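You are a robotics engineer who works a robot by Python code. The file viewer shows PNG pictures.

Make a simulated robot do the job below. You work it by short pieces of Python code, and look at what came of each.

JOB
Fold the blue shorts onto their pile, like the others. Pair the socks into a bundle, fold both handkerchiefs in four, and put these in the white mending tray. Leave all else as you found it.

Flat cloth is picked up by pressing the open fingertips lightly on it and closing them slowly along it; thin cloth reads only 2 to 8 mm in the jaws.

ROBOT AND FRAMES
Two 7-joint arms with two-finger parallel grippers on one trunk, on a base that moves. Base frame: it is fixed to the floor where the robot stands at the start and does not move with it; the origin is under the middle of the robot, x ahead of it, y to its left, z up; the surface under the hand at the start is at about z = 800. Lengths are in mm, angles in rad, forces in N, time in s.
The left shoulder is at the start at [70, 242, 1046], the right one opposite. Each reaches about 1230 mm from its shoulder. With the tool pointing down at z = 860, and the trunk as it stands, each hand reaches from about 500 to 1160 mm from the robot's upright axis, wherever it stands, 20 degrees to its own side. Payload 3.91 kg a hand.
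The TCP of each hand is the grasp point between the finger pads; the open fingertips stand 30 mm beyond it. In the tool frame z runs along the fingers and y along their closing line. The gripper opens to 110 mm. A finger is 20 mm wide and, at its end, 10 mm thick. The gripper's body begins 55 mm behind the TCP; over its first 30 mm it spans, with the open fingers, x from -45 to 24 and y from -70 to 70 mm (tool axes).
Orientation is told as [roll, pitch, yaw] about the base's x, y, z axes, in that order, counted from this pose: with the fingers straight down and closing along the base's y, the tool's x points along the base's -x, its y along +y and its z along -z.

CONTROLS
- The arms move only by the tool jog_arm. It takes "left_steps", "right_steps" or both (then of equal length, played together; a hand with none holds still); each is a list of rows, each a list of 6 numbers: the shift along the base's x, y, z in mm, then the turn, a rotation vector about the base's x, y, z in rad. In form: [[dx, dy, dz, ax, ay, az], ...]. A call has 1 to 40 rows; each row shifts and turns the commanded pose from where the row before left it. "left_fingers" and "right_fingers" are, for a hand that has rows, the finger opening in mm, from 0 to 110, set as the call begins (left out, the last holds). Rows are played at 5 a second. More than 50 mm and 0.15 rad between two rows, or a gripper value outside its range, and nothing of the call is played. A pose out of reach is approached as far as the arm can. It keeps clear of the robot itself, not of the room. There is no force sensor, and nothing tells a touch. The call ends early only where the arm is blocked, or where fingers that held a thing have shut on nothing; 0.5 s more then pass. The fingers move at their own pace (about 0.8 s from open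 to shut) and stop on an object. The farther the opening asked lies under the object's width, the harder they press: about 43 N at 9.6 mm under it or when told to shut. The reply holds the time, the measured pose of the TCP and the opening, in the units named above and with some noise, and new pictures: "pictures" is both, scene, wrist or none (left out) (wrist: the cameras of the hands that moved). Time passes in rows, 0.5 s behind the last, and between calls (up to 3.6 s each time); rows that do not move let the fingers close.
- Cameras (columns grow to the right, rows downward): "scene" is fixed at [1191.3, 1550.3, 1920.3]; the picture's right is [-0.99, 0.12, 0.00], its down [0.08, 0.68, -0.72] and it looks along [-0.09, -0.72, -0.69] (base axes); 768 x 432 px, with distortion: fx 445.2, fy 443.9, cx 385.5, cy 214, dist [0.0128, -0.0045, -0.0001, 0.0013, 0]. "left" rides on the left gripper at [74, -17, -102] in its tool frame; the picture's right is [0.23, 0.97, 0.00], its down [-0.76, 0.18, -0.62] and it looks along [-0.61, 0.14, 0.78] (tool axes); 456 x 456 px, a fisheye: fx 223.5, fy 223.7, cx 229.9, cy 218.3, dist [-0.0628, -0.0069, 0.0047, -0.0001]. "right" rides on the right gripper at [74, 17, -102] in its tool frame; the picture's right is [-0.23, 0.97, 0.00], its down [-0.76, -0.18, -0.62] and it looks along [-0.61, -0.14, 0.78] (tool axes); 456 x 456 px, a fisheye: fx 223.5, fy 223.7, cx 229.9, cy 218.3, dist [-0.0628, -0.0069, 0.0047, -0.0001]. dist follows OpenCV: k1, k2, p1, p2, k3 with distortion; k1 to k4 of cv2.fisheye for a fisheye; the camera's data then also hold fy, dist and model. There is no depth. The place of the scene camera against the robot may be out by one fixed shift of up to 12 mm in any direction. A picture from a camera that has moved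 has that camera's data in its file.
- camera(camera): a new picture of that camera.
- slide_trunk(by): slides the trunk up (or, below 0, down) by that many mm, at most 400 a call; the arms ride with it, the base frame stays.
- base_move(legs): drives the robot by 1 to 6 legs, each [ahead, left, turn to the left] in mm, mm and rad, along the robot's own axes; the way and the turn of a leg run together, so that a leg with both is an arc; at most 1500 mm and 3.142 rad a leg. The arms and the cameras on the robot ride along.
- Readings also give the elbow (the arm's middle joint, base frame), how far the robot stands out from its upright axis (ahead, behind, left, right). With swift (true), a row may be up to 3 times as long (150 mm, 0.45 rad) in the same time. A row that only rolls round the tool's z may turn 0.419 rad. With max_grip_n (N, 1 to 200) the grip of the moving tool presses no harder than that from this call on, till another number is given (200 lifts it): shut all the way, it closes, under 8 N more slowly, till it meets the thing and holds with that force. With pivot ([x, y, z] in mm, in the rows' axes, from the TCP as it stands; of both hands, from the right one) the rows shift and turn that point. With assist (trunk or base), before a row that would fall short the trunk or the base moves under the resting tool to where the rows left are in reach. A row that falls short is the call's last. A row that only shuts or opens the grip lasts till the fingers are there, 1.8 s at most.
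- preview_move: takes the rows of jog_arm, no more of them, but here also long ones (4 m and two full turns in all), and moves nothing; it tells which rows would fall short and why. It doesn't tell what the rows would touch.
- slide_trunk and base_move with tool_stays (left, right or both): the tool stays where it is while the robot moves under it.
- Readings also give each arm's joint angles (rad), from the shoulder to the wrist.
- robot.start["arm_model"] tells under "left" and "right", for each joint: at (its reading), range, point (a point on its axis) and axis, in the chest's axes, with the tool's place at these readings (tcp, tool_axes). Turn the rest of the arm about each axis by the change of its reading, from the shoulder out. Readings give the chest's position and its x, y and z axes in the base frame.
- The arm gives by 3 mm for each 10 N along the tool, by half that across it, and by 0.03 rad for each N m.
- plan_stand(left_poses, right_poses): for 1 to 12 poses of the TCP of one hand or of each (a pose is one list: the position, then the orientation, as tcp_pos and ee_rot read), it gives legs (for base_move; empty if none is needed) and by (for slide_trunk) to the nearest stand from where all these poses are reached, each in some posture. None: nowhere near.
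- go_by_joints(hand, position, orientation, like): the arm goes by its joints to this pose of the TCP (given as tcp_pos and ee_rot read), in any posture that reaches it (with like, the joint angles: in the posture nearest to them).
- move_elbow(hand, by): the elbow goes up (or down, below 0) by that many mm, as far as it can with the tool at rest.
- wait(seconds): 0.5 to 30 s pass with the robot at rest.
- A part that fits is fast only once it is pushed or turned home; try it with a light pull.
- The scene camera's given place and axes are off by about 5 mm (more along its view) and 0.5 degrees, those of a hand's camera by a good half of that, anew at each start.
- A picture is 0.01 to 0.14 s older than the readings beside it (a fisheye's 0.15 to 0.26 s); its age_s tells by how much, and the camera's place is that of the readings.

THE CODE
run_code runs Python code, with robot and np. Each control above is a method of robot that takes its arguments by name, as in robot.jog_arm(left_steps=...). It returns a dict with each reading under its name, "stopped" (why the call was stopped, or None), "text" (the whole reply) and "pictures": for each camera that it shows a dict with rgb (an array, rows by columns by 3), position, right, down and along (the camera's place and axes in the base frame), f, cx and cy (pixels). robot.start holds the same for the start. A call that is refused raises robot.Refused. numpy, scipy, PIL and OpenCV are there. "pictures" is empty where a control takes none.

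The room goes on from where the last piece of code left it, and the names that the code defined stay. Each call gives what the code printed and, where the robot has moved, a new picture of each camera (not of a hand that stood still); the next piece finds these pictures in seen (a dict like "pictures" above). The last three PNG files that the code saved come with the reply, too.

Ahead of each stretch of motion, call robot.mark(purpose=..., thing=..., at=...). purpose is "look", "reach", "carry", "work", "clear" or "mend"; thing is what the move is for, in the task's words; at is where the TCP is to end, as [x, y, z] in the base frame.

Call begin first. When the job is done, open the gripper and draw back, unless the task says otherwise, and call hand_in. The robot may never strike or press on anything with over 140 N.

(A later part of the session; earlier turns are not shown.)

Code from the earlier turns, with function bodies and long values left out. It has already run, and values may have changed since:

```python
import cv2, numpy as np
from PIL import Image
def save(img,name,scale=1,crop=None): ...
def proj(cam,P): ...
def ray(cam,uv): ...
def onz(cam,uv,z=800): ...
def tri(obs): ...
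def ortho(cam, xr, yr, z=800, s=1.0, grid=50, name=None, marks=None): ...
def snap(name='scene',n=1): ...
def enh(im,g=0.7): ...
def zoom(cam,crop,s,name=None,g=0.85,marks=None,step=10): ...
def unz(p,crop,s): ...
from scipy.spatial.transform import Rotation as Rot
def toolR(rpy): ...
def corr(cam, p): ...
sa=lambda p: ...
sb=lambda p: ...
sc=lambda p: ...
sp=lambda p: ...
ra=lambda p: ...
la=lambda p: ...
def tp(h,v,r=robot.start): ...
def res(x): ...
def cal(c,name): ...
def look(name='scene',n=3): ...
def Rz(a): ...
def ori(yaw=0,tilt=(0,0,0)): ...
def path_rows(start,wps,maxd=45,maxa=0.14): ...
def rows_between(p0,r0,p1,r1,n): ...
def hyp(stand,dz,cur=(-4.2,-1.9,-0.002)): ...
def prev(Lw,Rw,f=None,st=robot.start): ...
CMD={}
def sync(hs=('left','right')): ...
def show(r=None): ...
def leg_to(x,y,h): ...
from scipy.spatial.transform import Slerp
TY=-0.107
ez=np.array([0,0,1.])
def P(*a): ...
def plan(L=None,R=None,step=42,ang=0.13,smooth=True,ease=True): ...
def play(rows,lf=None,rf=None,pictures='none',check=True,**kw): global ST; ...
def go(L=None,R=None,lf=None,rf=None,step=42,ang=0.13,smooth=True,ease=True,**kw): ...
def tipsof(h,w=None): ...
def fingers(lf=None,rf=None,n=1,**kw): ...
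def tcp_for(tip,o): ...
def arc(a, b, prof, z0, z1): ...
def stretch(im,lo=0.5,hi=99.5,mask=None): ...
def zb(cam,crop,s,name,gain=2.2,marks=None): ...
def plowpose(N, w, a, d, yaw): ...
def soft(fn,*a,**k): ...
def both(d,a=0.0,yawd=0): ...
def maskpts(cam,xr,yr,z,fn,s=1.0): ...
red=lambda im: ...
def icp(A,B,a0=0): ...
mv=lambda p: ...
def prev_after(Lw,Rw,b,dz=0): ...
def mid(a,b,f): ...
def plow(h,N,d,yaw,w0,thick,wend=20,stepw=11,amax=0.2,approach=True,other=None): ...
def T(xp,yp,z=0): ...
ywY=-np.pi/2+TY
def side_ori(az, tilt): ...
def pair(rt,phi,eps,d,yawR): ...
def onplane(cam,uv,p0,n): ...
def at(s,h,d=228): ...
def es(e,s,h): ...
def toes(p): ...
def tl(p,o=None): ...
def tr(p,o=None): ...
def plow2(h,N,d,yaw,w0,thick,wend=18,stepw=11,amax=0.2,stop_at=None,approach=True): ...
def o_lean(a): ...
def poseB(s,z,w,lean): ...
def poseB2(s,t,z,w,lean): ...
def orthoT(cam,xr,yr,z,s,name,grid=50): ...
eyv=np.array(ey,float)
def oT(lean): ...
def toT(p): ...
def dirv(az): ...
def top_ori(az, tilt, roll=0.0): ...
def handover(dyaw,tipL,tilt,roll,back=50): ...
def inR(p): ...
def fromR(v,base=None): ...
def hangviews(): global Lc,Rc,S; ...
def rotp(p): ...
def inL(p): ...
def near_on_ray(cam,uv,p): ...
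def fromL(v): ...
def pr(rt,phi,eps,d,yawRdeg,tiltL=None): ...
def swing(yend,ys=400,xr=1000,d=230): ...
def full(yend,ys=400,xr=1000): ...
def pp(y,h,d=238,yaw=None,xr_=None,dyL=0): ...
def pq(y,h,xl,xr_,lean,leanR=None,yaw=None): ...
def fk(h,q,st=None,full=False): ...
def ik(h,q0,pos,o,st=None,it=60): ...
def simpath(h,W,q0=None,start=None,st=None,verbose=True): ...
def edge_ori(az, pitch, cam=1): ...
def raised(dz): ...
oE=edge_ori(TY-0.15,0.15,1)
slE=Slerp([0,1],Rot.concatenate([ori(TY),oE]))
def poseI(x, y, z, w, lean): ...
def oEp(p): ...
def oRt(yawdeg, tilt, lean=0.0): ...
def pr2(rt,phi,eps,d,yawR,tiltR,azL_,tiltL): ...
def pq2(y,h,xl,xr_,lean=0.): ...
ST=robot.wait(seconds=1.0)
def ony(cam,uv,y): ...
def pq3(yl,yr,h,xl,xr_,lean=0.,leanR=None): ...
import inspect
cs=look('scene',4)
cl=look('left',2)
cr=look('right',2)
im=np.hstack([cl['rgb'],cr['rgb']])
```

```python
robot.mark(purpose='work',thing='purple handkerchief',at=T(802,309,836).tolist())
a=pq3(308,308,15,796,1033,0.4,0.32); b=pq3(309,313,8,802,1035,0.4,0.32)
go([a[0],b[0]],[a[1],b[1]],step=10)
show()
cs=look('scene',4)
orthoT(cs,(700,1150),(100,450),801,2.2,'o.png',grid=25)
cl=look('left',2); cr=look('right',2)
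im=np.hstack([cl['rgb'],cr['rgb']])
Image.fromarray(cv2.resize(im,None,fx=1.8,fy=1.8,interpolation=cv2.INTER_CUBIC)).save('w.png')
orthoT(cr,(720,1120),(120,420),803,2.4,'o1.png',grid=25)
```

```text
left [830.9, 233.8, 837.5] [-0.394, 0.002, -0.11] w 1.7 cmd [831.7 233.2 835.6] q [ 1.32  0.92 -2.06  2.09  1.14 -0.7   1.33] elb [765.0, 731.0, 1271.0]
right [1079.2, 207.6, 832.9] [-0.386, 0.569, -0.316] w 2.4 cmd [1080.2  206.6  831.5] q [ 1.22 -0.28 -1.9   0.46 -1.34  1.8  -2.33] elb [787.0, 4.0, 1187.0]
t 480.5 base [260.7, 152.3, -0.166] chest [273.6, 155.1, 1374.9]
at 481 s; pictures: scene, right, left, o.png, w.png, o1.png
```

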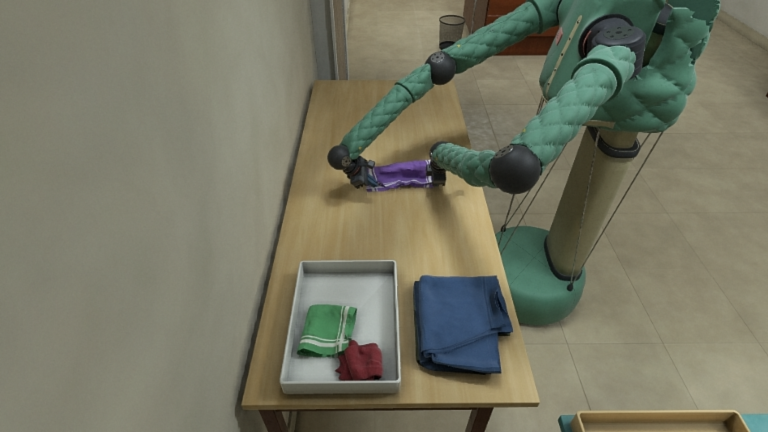

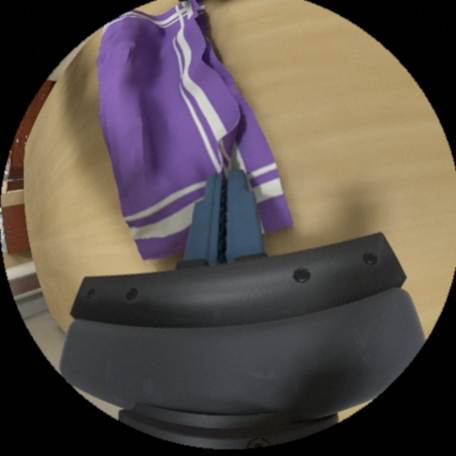

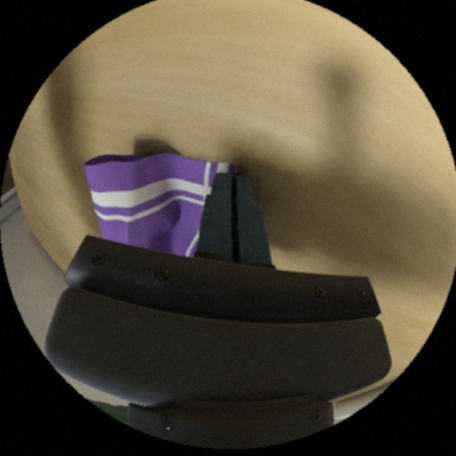

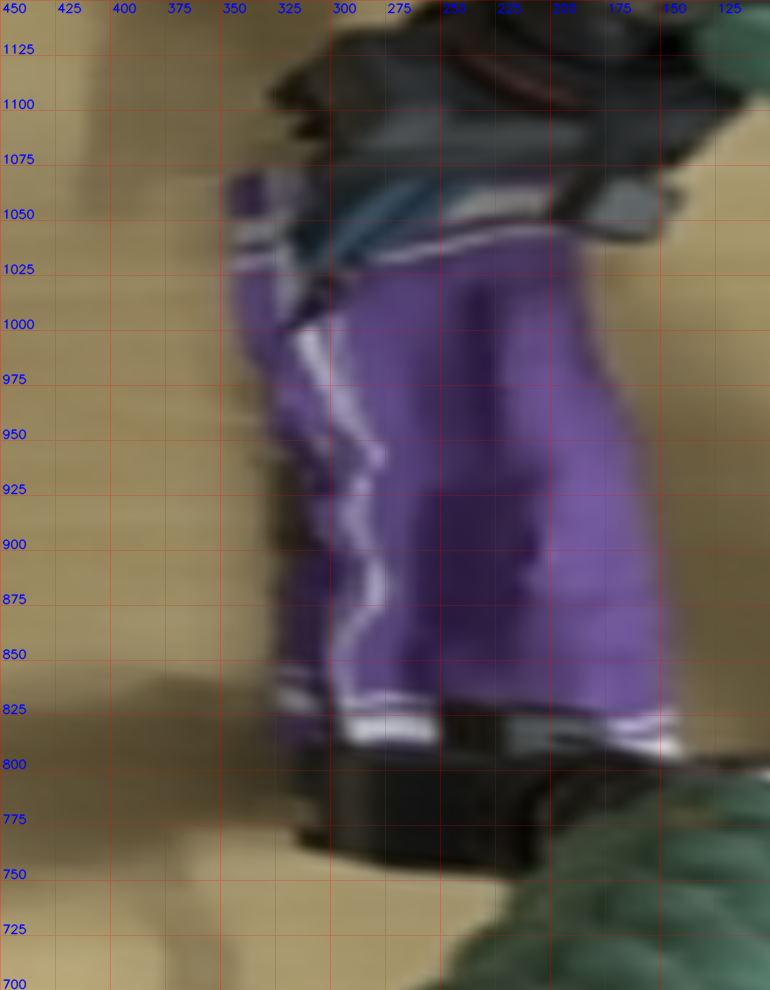

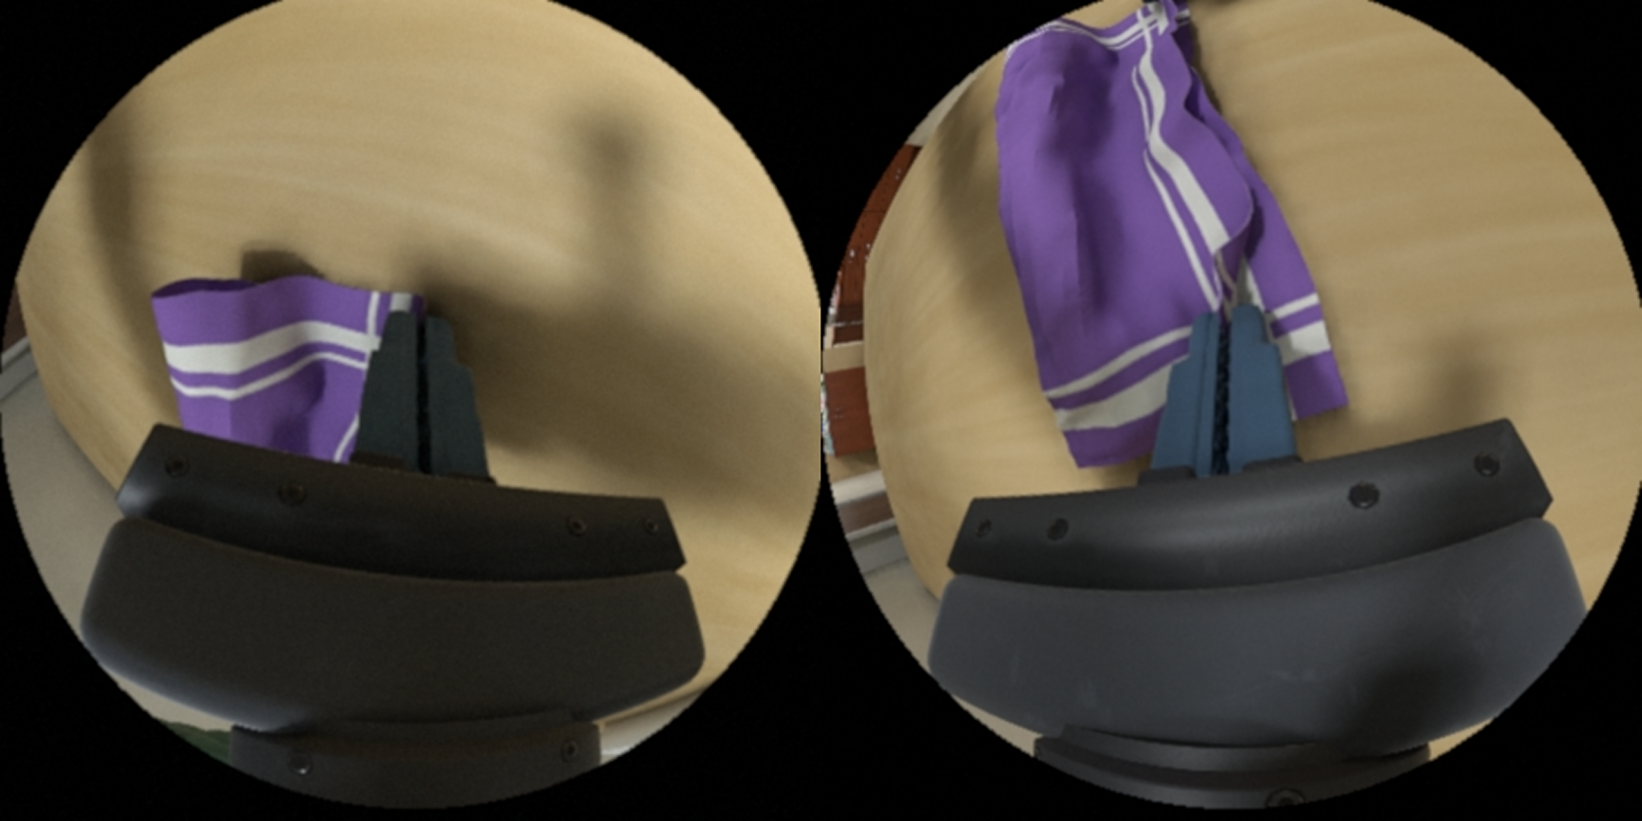

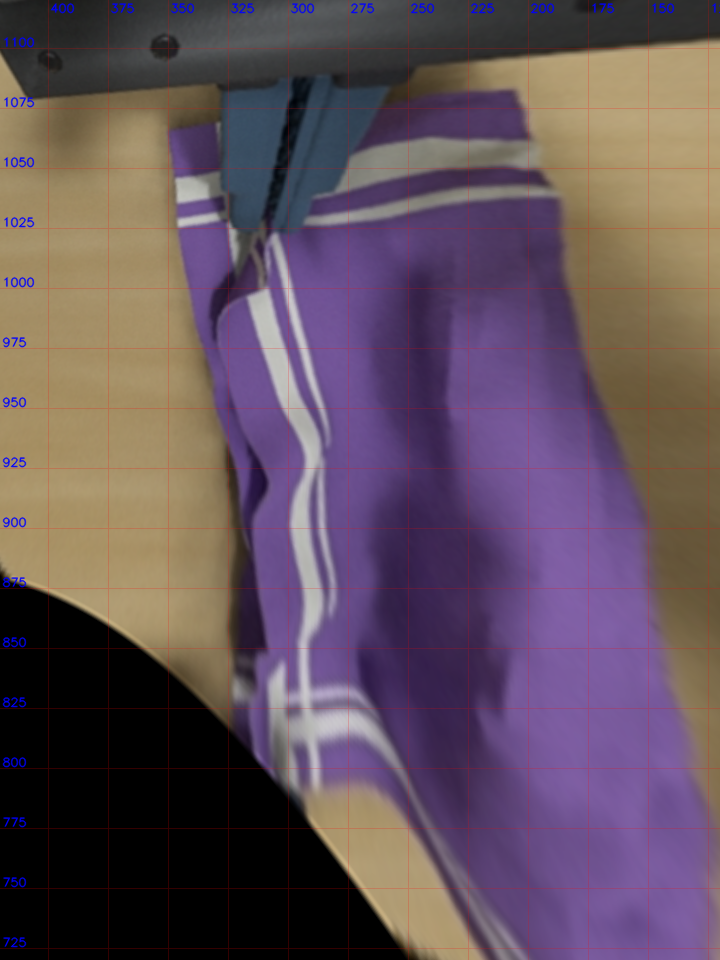

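```python
def pq4(yl,yr,h,xl,xr_,lean,leanR,tilt):
    return tl(T(xl,yl,800+h),ori(TY,lean*np.cross(ez,eyv))),tr(T(xr_,yr,800+h),oRt(-6,tilt,leanR))
a=pq4(324,328,15,802,1034,0.4,0.32,0.55)
b=pq4(350,354,16,802,1030,0.4,0.30,0.42)
c=pq4(372,362,70,795,1010,0.3,0.2,0.3)
rows=plan([a[0],b[0],c[0]],[a[1],b[1],c[1]],step=14)
print(robot.preview_move(**{h+'_steps':r.tolist() for h,r in rows.items()})['text'])
```

```text
every row is in reach
at 481 s; pictures: scene
```

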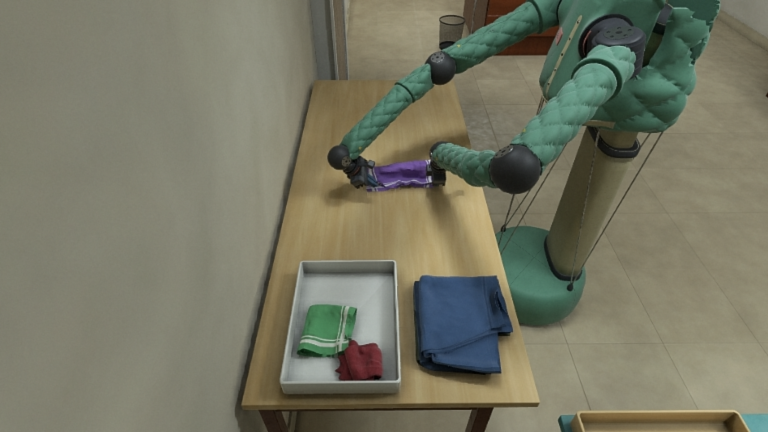

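```python
robot.mark(purpose='clear',thing='purple handkerchief',at=T(795,380,900).tolist())
a0=pq4(312,316,12,802,1035,0.4,0.32,0.59)
go([a0[0]],[a0[1]],lf=30,rf=30,step=3)
go([a[0],b[0]],[a[1],b[1]],step=12)
cs=look('scene',3); cl=look('left',2); cr=look('right',2)
orthoT(cs,(700,1150),(100,450),801,2.2,'o.png',grid=25)
im=np.hstack([cl['rgb'],cr['rgb']])
Image.fromarray(cv2.resize(im,None,fx=1.8,fy=1.8,interpolation=cv2.INTER_CUBIC)).save('w.png')
show()
```

```text
left [835.3, 274.0, 844.8] [-0.396, 0.002, -0.11] w 29.6 cmd [836.  274.  843.6] q [ 1.35  1.   -2.08  2.1   1.2  -0.68  1.23] elb [741.0, 761.0, 1288.0]
right [1074.2, 249.3, 842.8] [-0.328, 0.398, -0.23] w 30.3 cmd [1074.9  248.7  842.2] q [ 1.27 -0.24 -1.92  0.68 -1.4   1.66 -2.2 ] elb [799.0, -17.0, 1210.0]
t 483.0 base [260.7, 152.4, -0.164] chest [273.7, 155.1, 1375.0]
at 483 s; pictures: scene, right, left, o.png, w.png
```

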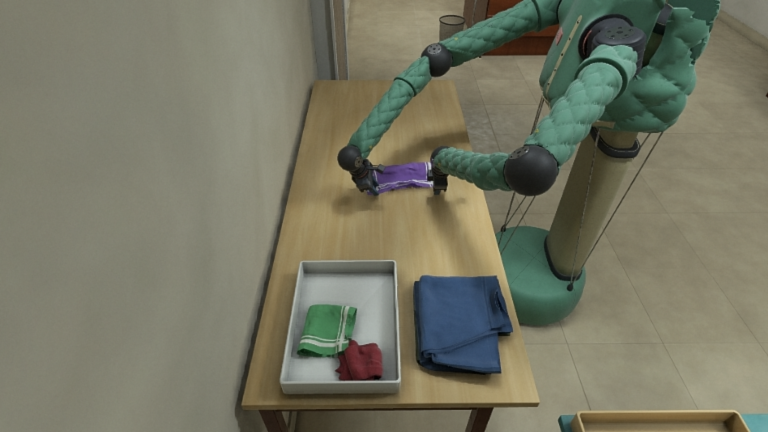

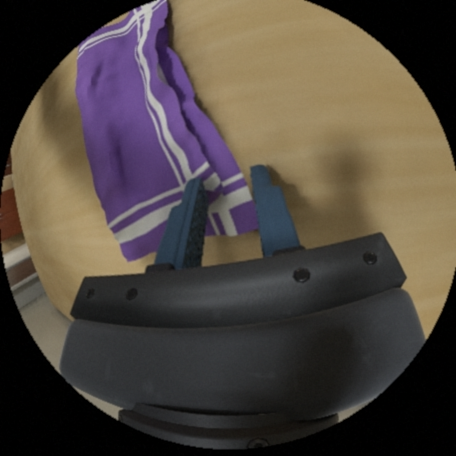

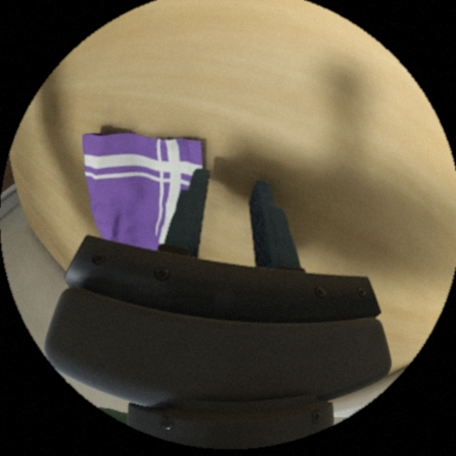

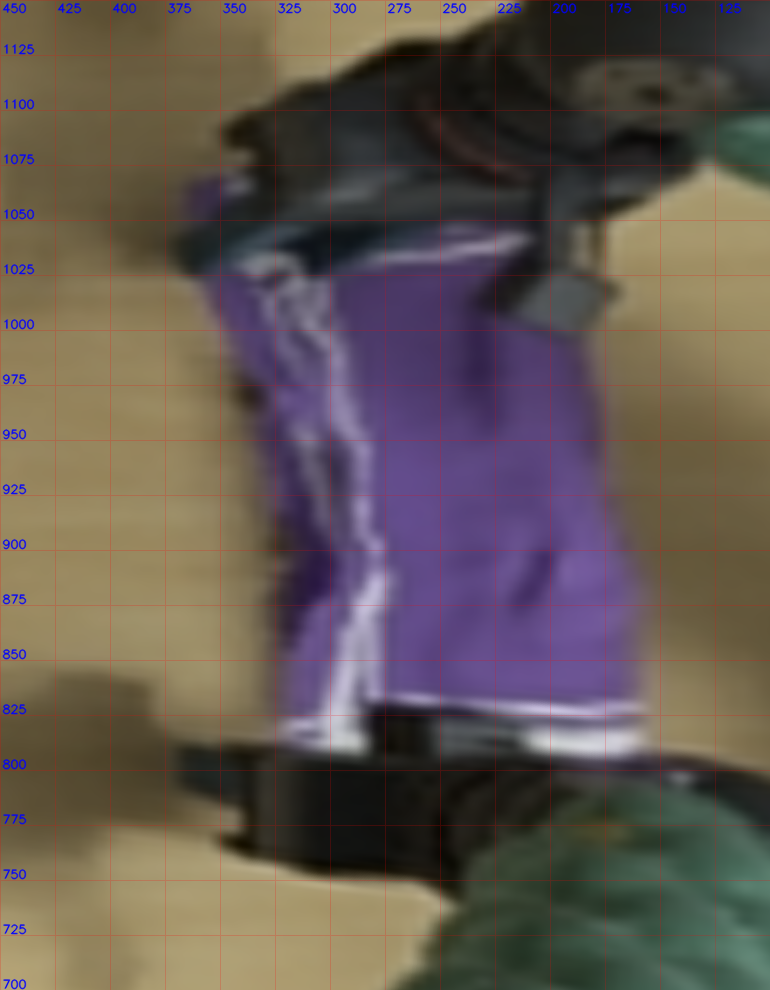

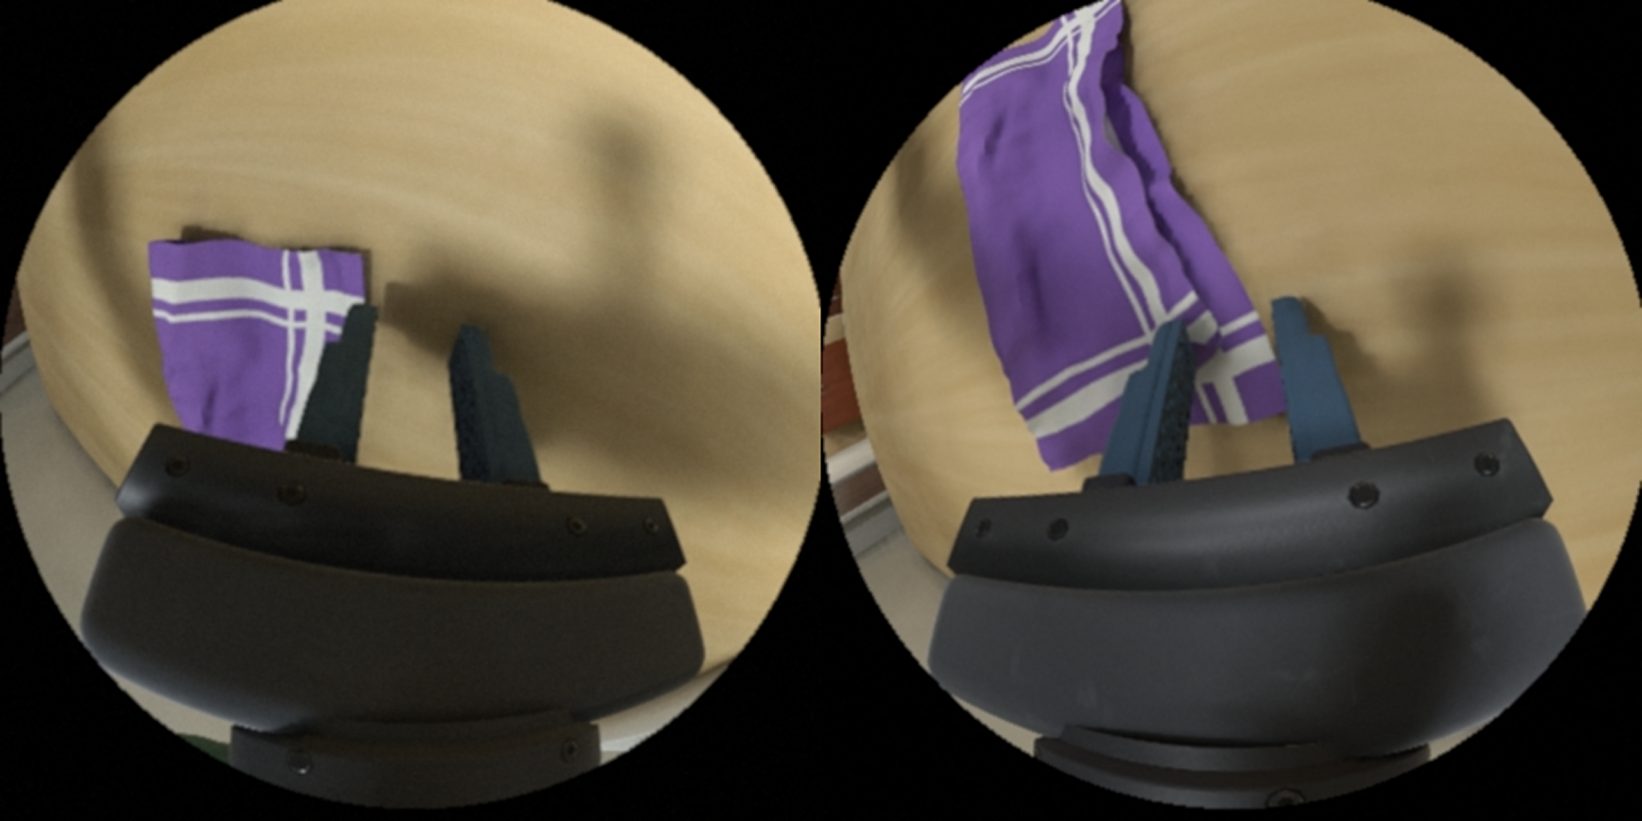

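```python
orthoT(cr,(720,1120),(120,420),803,2.4,'o1.png',grid=25)
orthoT(cl,(740,950),(140,420),804,3,'o2.png',grid=25)
zoom(cr,(60,0,300,280),4,'z.png');
```

```text
at 483 s; pictures: o1.png, o2.png, z.png
```

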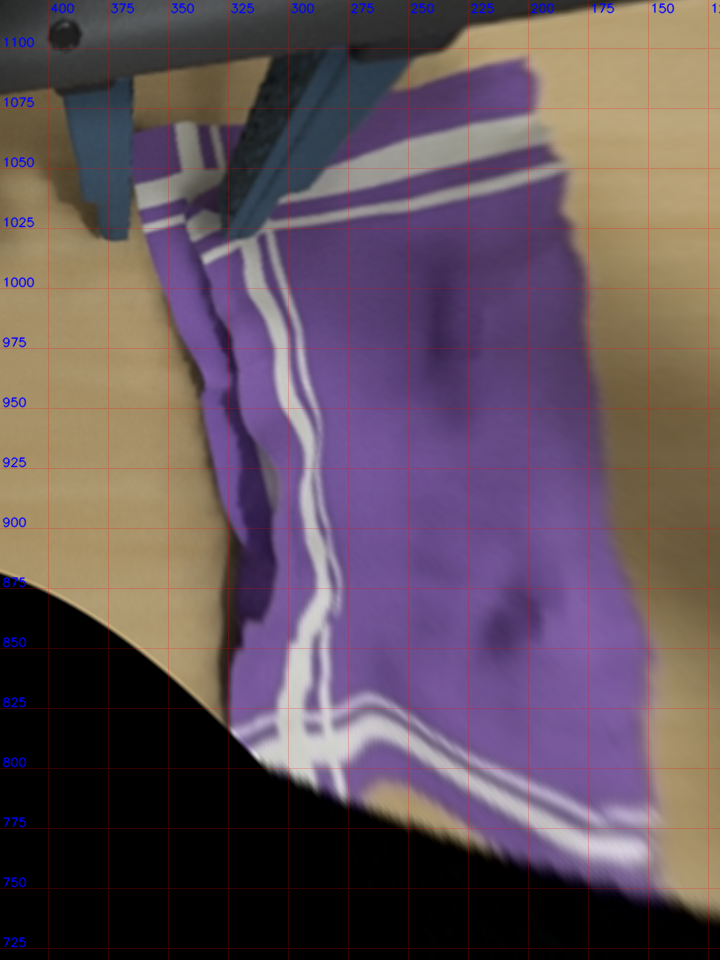

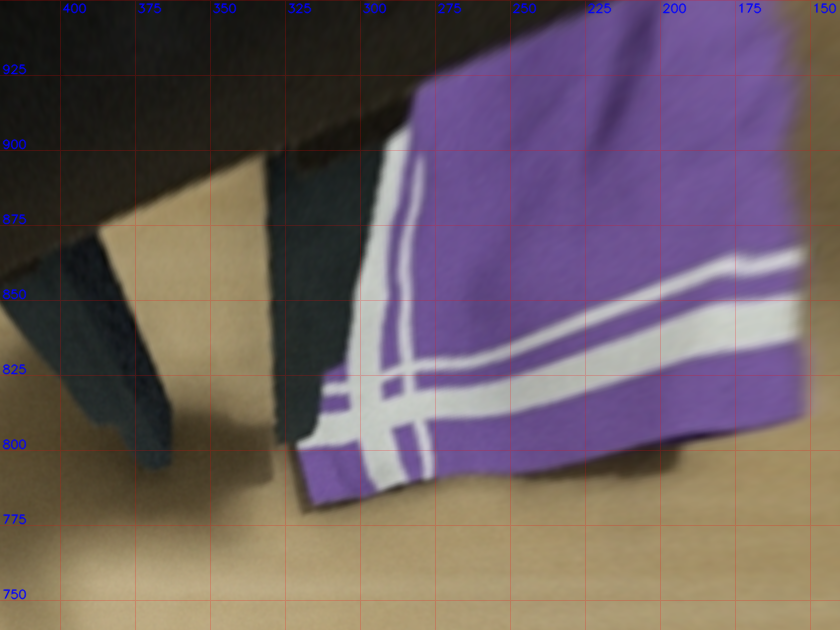

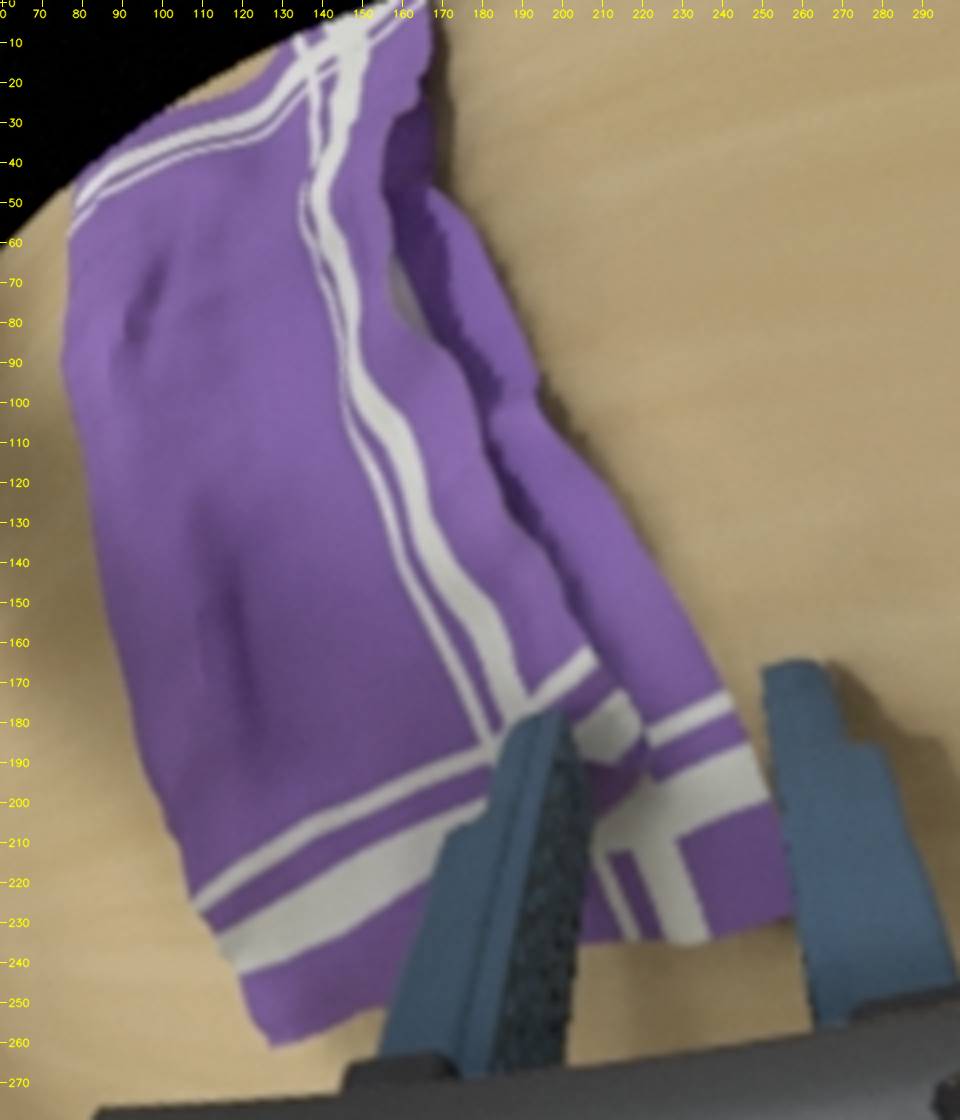

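```python
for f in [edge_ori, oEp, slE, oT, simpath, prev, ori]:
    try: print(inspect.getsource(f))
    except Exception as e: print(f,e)
print(oE.as_matrix().round(2))
print(robot.start['arm_model']['left'])
```

```text
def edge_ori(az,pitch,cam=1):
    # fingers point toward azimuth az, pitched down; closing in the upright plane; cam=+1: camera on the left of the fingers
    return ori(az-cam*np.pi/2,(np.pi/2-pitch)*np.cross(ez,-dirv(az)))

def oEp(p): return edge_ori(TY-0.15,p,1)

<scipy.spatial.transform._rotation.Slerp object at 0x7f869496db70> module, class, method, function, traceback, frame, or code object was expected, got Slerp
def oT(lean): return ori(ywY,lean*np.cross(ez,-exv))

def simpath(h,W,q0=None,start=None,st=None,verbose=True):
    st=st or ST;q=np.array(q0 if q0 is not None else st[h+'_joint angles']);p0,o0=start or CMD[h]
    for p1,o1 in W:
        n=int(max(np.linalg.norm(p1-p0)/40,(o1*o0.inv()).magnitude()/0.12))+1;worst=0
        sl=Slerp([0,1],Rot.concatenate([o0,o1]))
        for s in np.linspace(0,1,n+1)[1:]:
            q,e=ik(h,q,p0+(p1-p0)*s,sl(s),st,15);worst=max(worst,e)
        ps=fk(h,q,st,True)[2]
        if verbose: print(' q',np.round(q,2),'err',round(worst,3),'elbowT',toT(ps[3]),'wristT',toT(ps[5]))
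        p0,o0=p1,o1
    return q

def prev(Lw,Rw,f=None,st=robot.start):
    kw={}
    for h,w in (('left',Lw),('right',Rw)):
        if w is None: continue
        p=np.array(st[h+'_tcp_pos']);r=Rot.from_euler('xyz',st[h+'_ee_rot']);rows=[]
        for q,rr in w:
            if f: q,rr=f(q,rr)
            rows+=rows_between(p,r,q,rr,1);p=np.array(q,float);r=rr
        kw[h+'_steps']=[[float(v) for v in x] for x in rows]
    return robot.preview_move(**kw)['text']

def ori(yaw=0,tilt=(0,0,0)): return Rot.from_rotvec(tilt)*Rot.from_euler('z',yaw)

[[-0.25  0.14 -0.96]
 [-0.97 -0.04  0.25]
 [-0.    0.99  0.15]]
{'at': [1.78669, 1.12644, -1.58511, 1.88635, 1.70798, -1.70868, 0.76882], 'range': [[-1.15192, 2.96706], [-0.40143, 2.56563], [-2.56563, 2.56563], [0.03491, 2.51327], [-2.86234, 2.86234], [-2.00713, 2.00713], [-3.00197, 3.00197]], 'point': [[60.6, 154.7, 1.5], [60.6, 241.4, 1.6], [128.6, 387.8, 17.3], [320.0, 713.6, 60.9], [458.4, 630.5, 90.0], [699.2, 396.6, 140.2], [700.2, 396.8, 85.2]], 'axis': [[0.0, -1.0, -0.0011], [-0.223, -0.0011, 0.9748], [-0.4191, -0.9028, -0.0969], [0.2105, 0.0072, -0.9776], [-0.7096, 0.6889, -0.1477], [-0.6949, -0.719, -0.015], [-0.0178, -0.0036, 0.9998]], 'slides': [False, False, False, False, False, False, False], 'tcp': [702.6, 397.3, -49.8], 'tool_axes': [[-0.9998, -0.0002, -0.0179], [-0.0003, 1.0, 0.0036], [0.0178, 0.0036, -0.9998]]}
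at 483 s; pictures: none, as the robot has not moved
```

```python
print([ (toT(x), np.round(Rot.from_quat(slE(s).as_quat()).as_euler('xyz'),2)) for s,x in ((0,T(0,0,0)),(0.5,T(0,0,0)),(0.9,T(0,0,0)),(1,T(0,0,0)))])
AZ=TY-0.05
oF=lambda p: edge_ori(AZ,p,1)
sl2=Slerp([0,1],Rot.concatenate([CMD['left'][1],oF(0.15)]))
WL=[tl(T(790,400,900),sl2(0.25)),tl(T(720,470,935),sl2(0.75)),tl(T(570,475,870),oF(0.15)),tl(T(552,450,812),oF(0.15))]
q=simpath('left',WL)
WF=[tl(T(617,450,805),oF(0.15)),tl(T(640,450,870),oF(0.5)),tl(T(730,450,920),oF(1.2)),tl(T(810,450,880),oF(1.7)),tl(T(847,450,812),oF(1.97))]
q=simpath('left',WF,q0=q,start=WL[-1])
print(prev(WL+WF,None,st=ST))
```

```text
[(array([0., 0., 0.]), array([ 0.  ,  0.  , -0.11])), (array([0., 0., 0.]), array([ 0.71, -0.34, -0.97])), (array([0., 0., 0.]), array([ 1.31, -0.11, -1.68])), (array([0., 0., 0.]), array([ 1.42,  0.  , -1.83]))]
 q [ 1.48  1.07 -2.13  2.33  0.76 -1.04  1.23] err 0.0 elbowT [ 638.  864. 1327.] wristT [ 729.  422. 1110.]
 q [ 1.22  1.16 -2.32  2.51 -0.45 -1.57  0.81] err 0.029 elbowT [ 571.  894. 1267.] wristT [ 534.  450. 1040.]
 q [ 0.75  1.11 -2.38  2.34 -1.29 -1.8   0.52] err 0.0 elbowT [ 514.  884. 1161.] wristT [353. 486. 903.]
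 q [ 0.66  0.98 -2.35  2.22 -1.26 -1.87  0.55] err 0.0 elbowT [ 530.  844. 1101.] wristT [335. 461. 845.]
 q [ 0.79  0.96 -2.37  2.19 -1.15 -1.81  0.6 ] err 0.0 elbowT [ 567.  837. 1122.] wristT [400. 461. 838.]
 q [ 1.02  1.12 -2.4   2.46 -0.77 -1.56  0.48] err 0.0 elbowT [ 561.  884. 1215.] wristT [447. 460. 975.]
 q [ 1.64  1.16 -2.38  2.48  0.53 -1.12  0.08] err 0.055 elbowT [ 597.  892. 1361.] wristT [ 650.  454. 1125.]
 q [ 1.73  0.93 -2.38  2.11  1.41 -0.99 -0.41] err 0.0 elbowT [ 694.  821. 1399.] wristT [ 838.  449. 1098.]
 q [ 1.61  0.78 -2.37  1.81  1.79 -1.05 -0.72] err 0.0 elbowT [ 753.  759. 1361.] wristT [ 932.  446. 1015.]
left hand would fall short: row 2, 3, 7, 8 (row 2: joint 4 at its end (1 is at the shoulder); short by 29.0 mm and 0.279 rad; another posture of the arm reaches the last pose; with assist the robot looks for a place from which the rows are in reach)
at 483 s; pictures: scene
```

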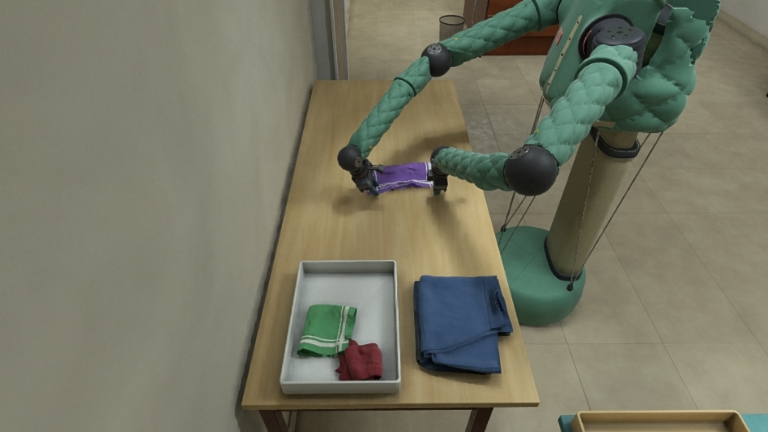

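```python
AZ=TY-0.12
oF=lambda p: edge_ori(AZ,p,1)
u2=np.array([np.cos(-0.12),np.sin(-0.12)])
def Fp(s,z,y0=485,n=0): return T(617+s*u2[0]-n*u2[1],y0+s*u2[1]+n*u2[0],z)
sl2=Slerp([0,1],Rot.concatenate([CMD['left'][1],oF(0.15)]))
WL=[tl(T(790,410,875),sl2(0.25)),tl(T(700,500,895),sl2(0.78)),tl(T(572,505,862),oF(0.15)),tl(Fp(-65,812),oF(0.15))]
q=simpath('left',WL)
WF=[tl(Fp(0,805),oF(0.15)),tl(Fp(18,845),oF(0.4)),tl(Fp(65,880),oF(0.75)),tl(Fp(120,892),oF(1.15)),tl(Fp(180,872),oF(1.6)),tl(Fp(218,835),oF(1.9)),tl(Fp(230,812),oF(1.97))]
q=simpath('left',WF,q0=q,start=WL[-1])
print(prev(WL+WF,None,st=ST))
oP=lambda a: ori(ywY+a)
print(np.degrees(ywY))
slR=Slerp([0,1],Rot.concatenate([CMD['right'][1],oP(0.1)]))
WR=[tr(T(1015,345,870),slR(0.2)),tr(T(960,300,890),slR(0.65)),tr(T(915,270,880),oP(0.1)),tr(T(900,262,850),oP(0.1))]
q=simpath('right',WR)
print(prev(None,WR+[tr(T(900,262,801),oP(0.1)),tr(T(700,475,801),oP(-0.12))],st=ST))
```

```text
q [ 1.44  1.08 -2.14  2.3   0.7  -0.99  1.22] err 0.0 elbowT [ 630.  868. 1316.] wristT [ 727.  435. 1084.]
 q [ 1.1   1.25 -2.31  2.45 -0.68 -1.45  0.81] err 0.0 elbowT [ 520.  916. 1261.] wristT [504. 492. 994.]
 q [ 0.74  1.21 -2.36  2.3  -1.36 -1.65  0.6 ] err 0.0 elbowT [ 481.  910. 1197.] wristT [356. 531. 895.]
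 q [ 0.67  1.1  -2.36  2.2  -1.35 -1.73  0.62] err 0.0 elbowT [ 500.  883. 1147.] wristT [336. 519. 845.]
 q [ 0.78  1.08 -2.35  2.18 -1.24 -1.67  0.65] err 0.0 elbowT [ 532.  874. 1157.] wristT [401. 511. 838.]
 q [ 0.92  1.21 -2.36  2.36 -0.99 -1.44  0.54] err 0.0 elbowT [ 513.  907. 1221.] wristT [434. 507. 931.]
 q [ 1.21  1.3  -2.34  2.5  -0.4  -1.18  0.3 ] err 0.0 elbowT [ 509.  925. 1288.] wristT [ 522.  497. 1030.]
 q [ 1.53  1.23 -2.33  2.44  0.42 -1.05 -0.02] err 0.0 elbowT [ 562.  909. 1338.] wristT [ 647.  481. 1093.]
 q [ 1.67  1.02 -2.34  2.17  1.21 -1.   -0.4 ] err 0.0 elbowT [ 661.  850. 1376.] wristT [ 802.  463. 1092.]
 q [ 1.62  0.85 -2.33  1.9   1.65 -1.07 -0.69] err 0.0 elbowT [ 727.  790. 1366.] wristT [ 904.  450. 1043.]
 q [ 1.58  0.8  -2.33  1.81  1.74 -1.1  -0.77] err 0.0 elbowT [ 744.  769. 1350.] wristT [ 930.  447. 1015.]
every row is in reach
-96.13064840789981
 q [ 1.35 -0.11 -1.88  0.94 -1.35  1.57 -1.8 ] err 0.0 elbowT [ 826.    2. 1248.] wristT [1097.  383. 1071.]
 q [ 1.44  0.13 -1.91  1.43 -1.48  1.28 -0.93] err 0.0 elbowT [ 834. -129. 1291.] wristT [1002.  305. 1106.]
 q [ 1.48  0.22 -1.99  1.68 -1.72  1.15 -0.21] err 0.0 elbowT [ 829. -176. 1311.] wristT [ 915.  270. 1100.]
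 q [ 1.45  0.22 -2.01  1.69 -1.77  1.12 -0.18] err 0.0 elbowT [ 826. -179. 1295.] wristT [ 900.  262. 1070.]
right hand would fall short: row 6 (row 6: the arm would meet the other arm; short by 207.0 mm and 0.157 rad; the last pose is in reach with the trunk moved by -50.0 mm; with assist the robot looks for a place from which the rows are in reach)
at 483 s; pictures: scene
```

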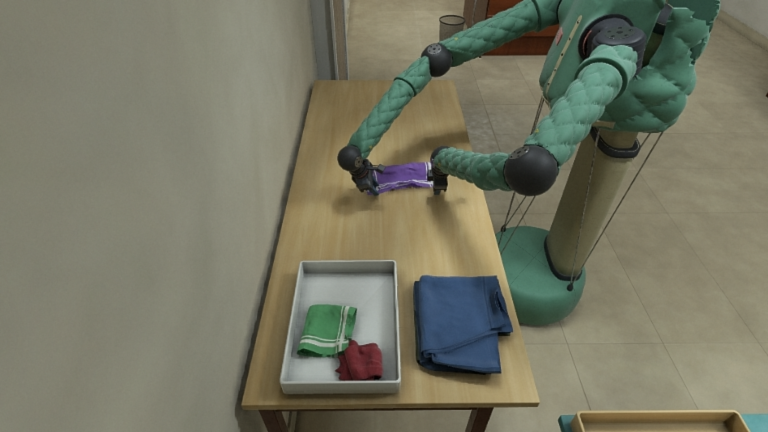

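```python
robot.mark(purpose='reach',thing='purple handkerchief',at=T(900,262,880).tolist())
go(WL,WR,lf=64,rf=70)
show()
cs=look('scene',3); cr=look('right',2)
orthoT(cs,(700,1150),(100,450),801,2.2,'o.png',grid=25)
orthoT(cr,(740,1140),(120,420),804,2.4,'o1.png',grid=25)
Image.fromarray(cv2.resize(cr['rgb'],None,fx=2.2,fy=2.2,interpolation=cv2.INTER_CUBIC)).save('w.png')
```

```text
left [572.9, 437.7, 817.5] [1.421, 0.0, -1.799] w 63.6 cmd [573.  437.6 816.5] q [ 0.47  1.17 -2.12  2.2  -1.41 -1.62  0.6 ] elb [535.0, 844.0, 1155.0]
right [922.7, 163.9, 881.4] [-0.005, -0.004, -1.573] w 70.4 cmd [922.8 164.4 880. ] q [ 1.46  0.22 -2.02  1.7  -1.76  1.12 -0.18] elb [799.0, -269.0, 1302.0]
t 488.2 base [260.7, 152.4, -0.164] chest [269.4, 153.9, 1375.8]
at 488 s; pictures: scene, right, left, o.png, o1.png, w.png
```

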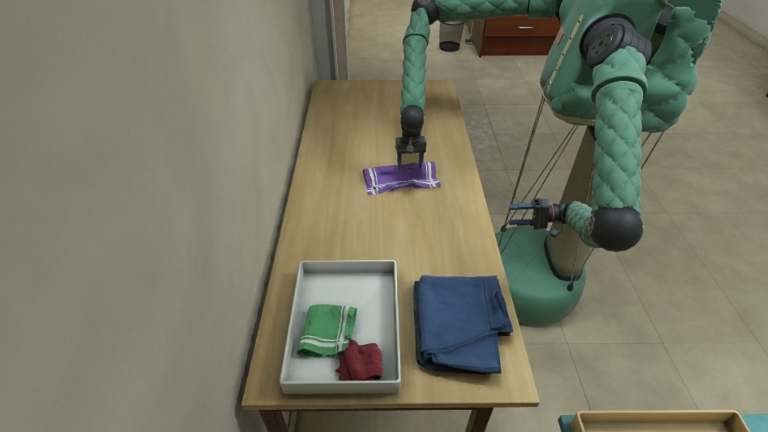

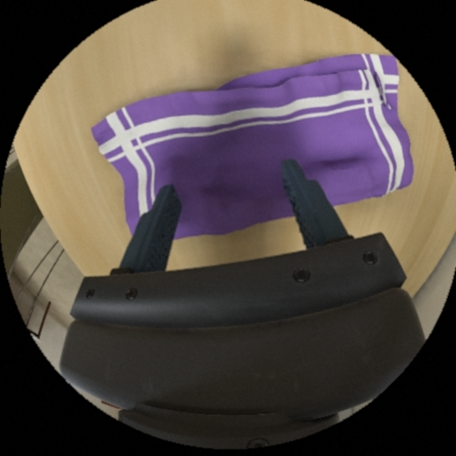

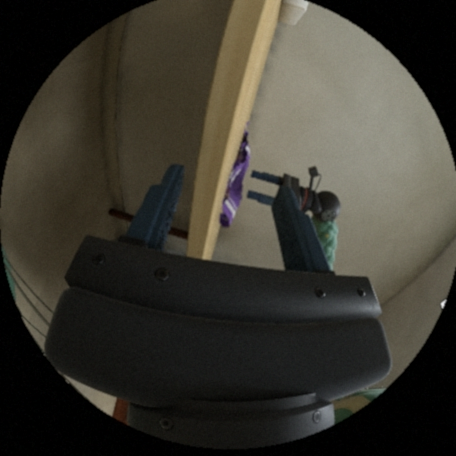

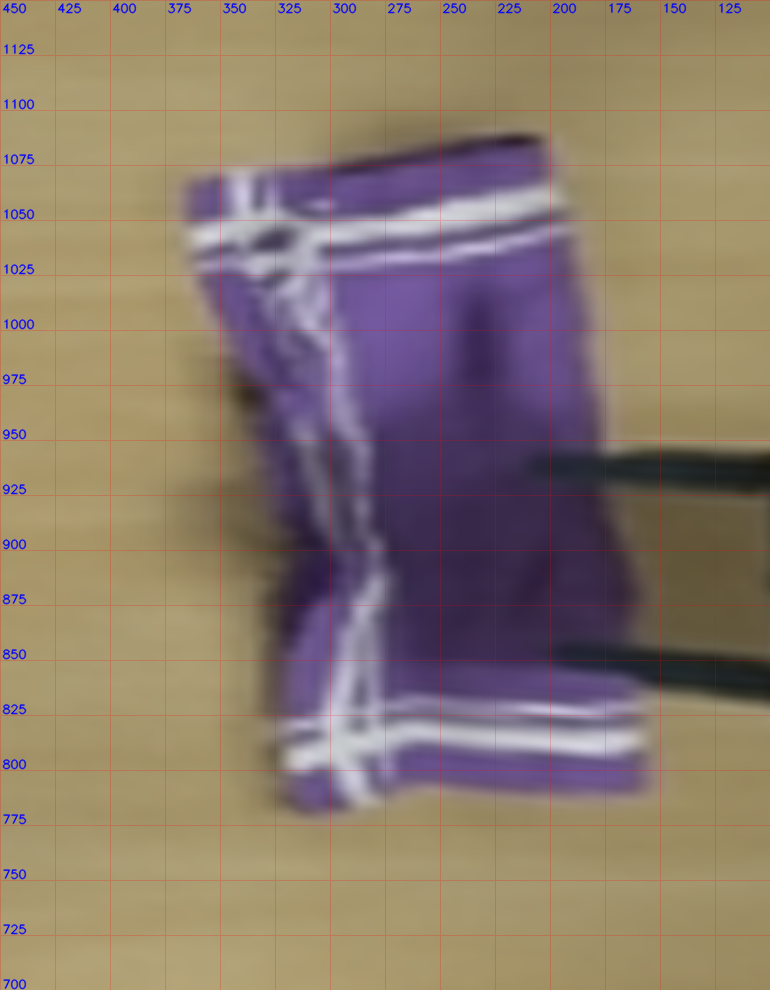

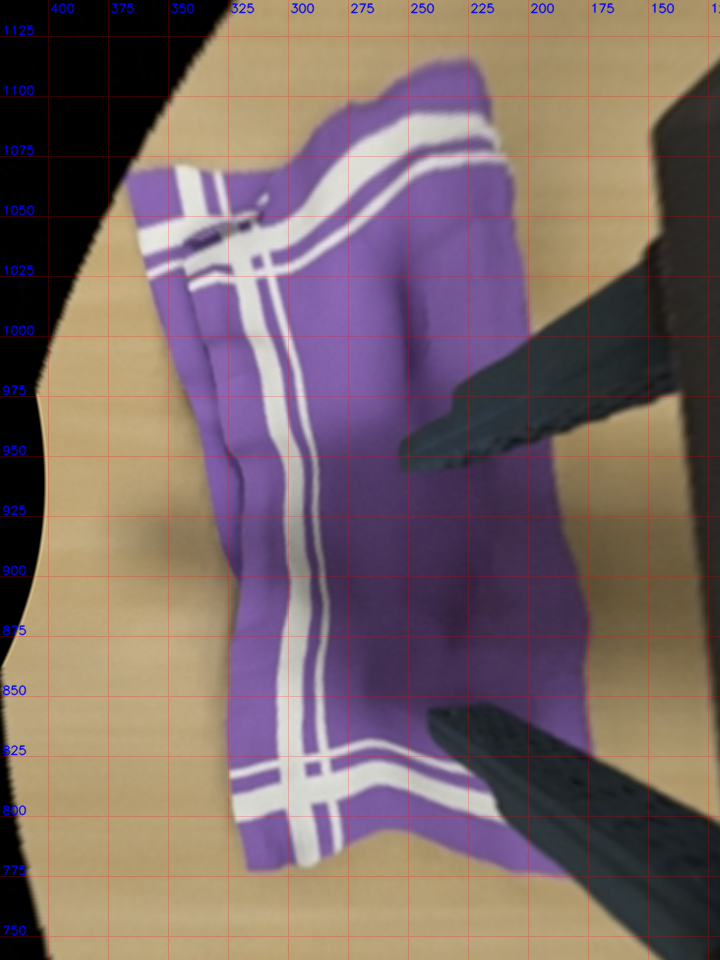

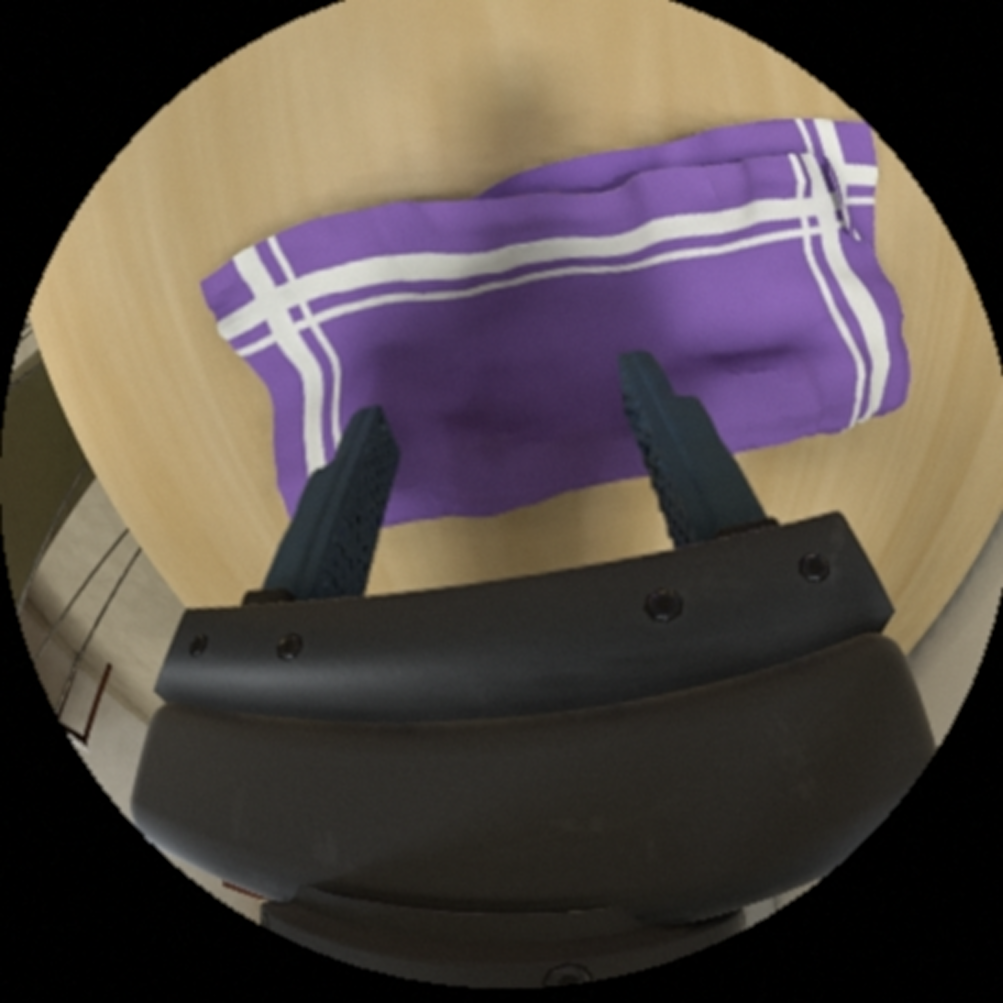

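```python
cr=look('right',6); cl=look('left',6); cs=look('scene',6)
zoom(cr,(335,40,425,140),10,'z.png');
a=zoom(cl,(205,110,275,240),8); Image.fromarray(np.rot90(a,1).copy()).save('z2.png')
zoom(cs,(355,155,450,205),12,'z3.png');
```

```text
at 488 s; pictures: z.png, z2.png, z3.png
```

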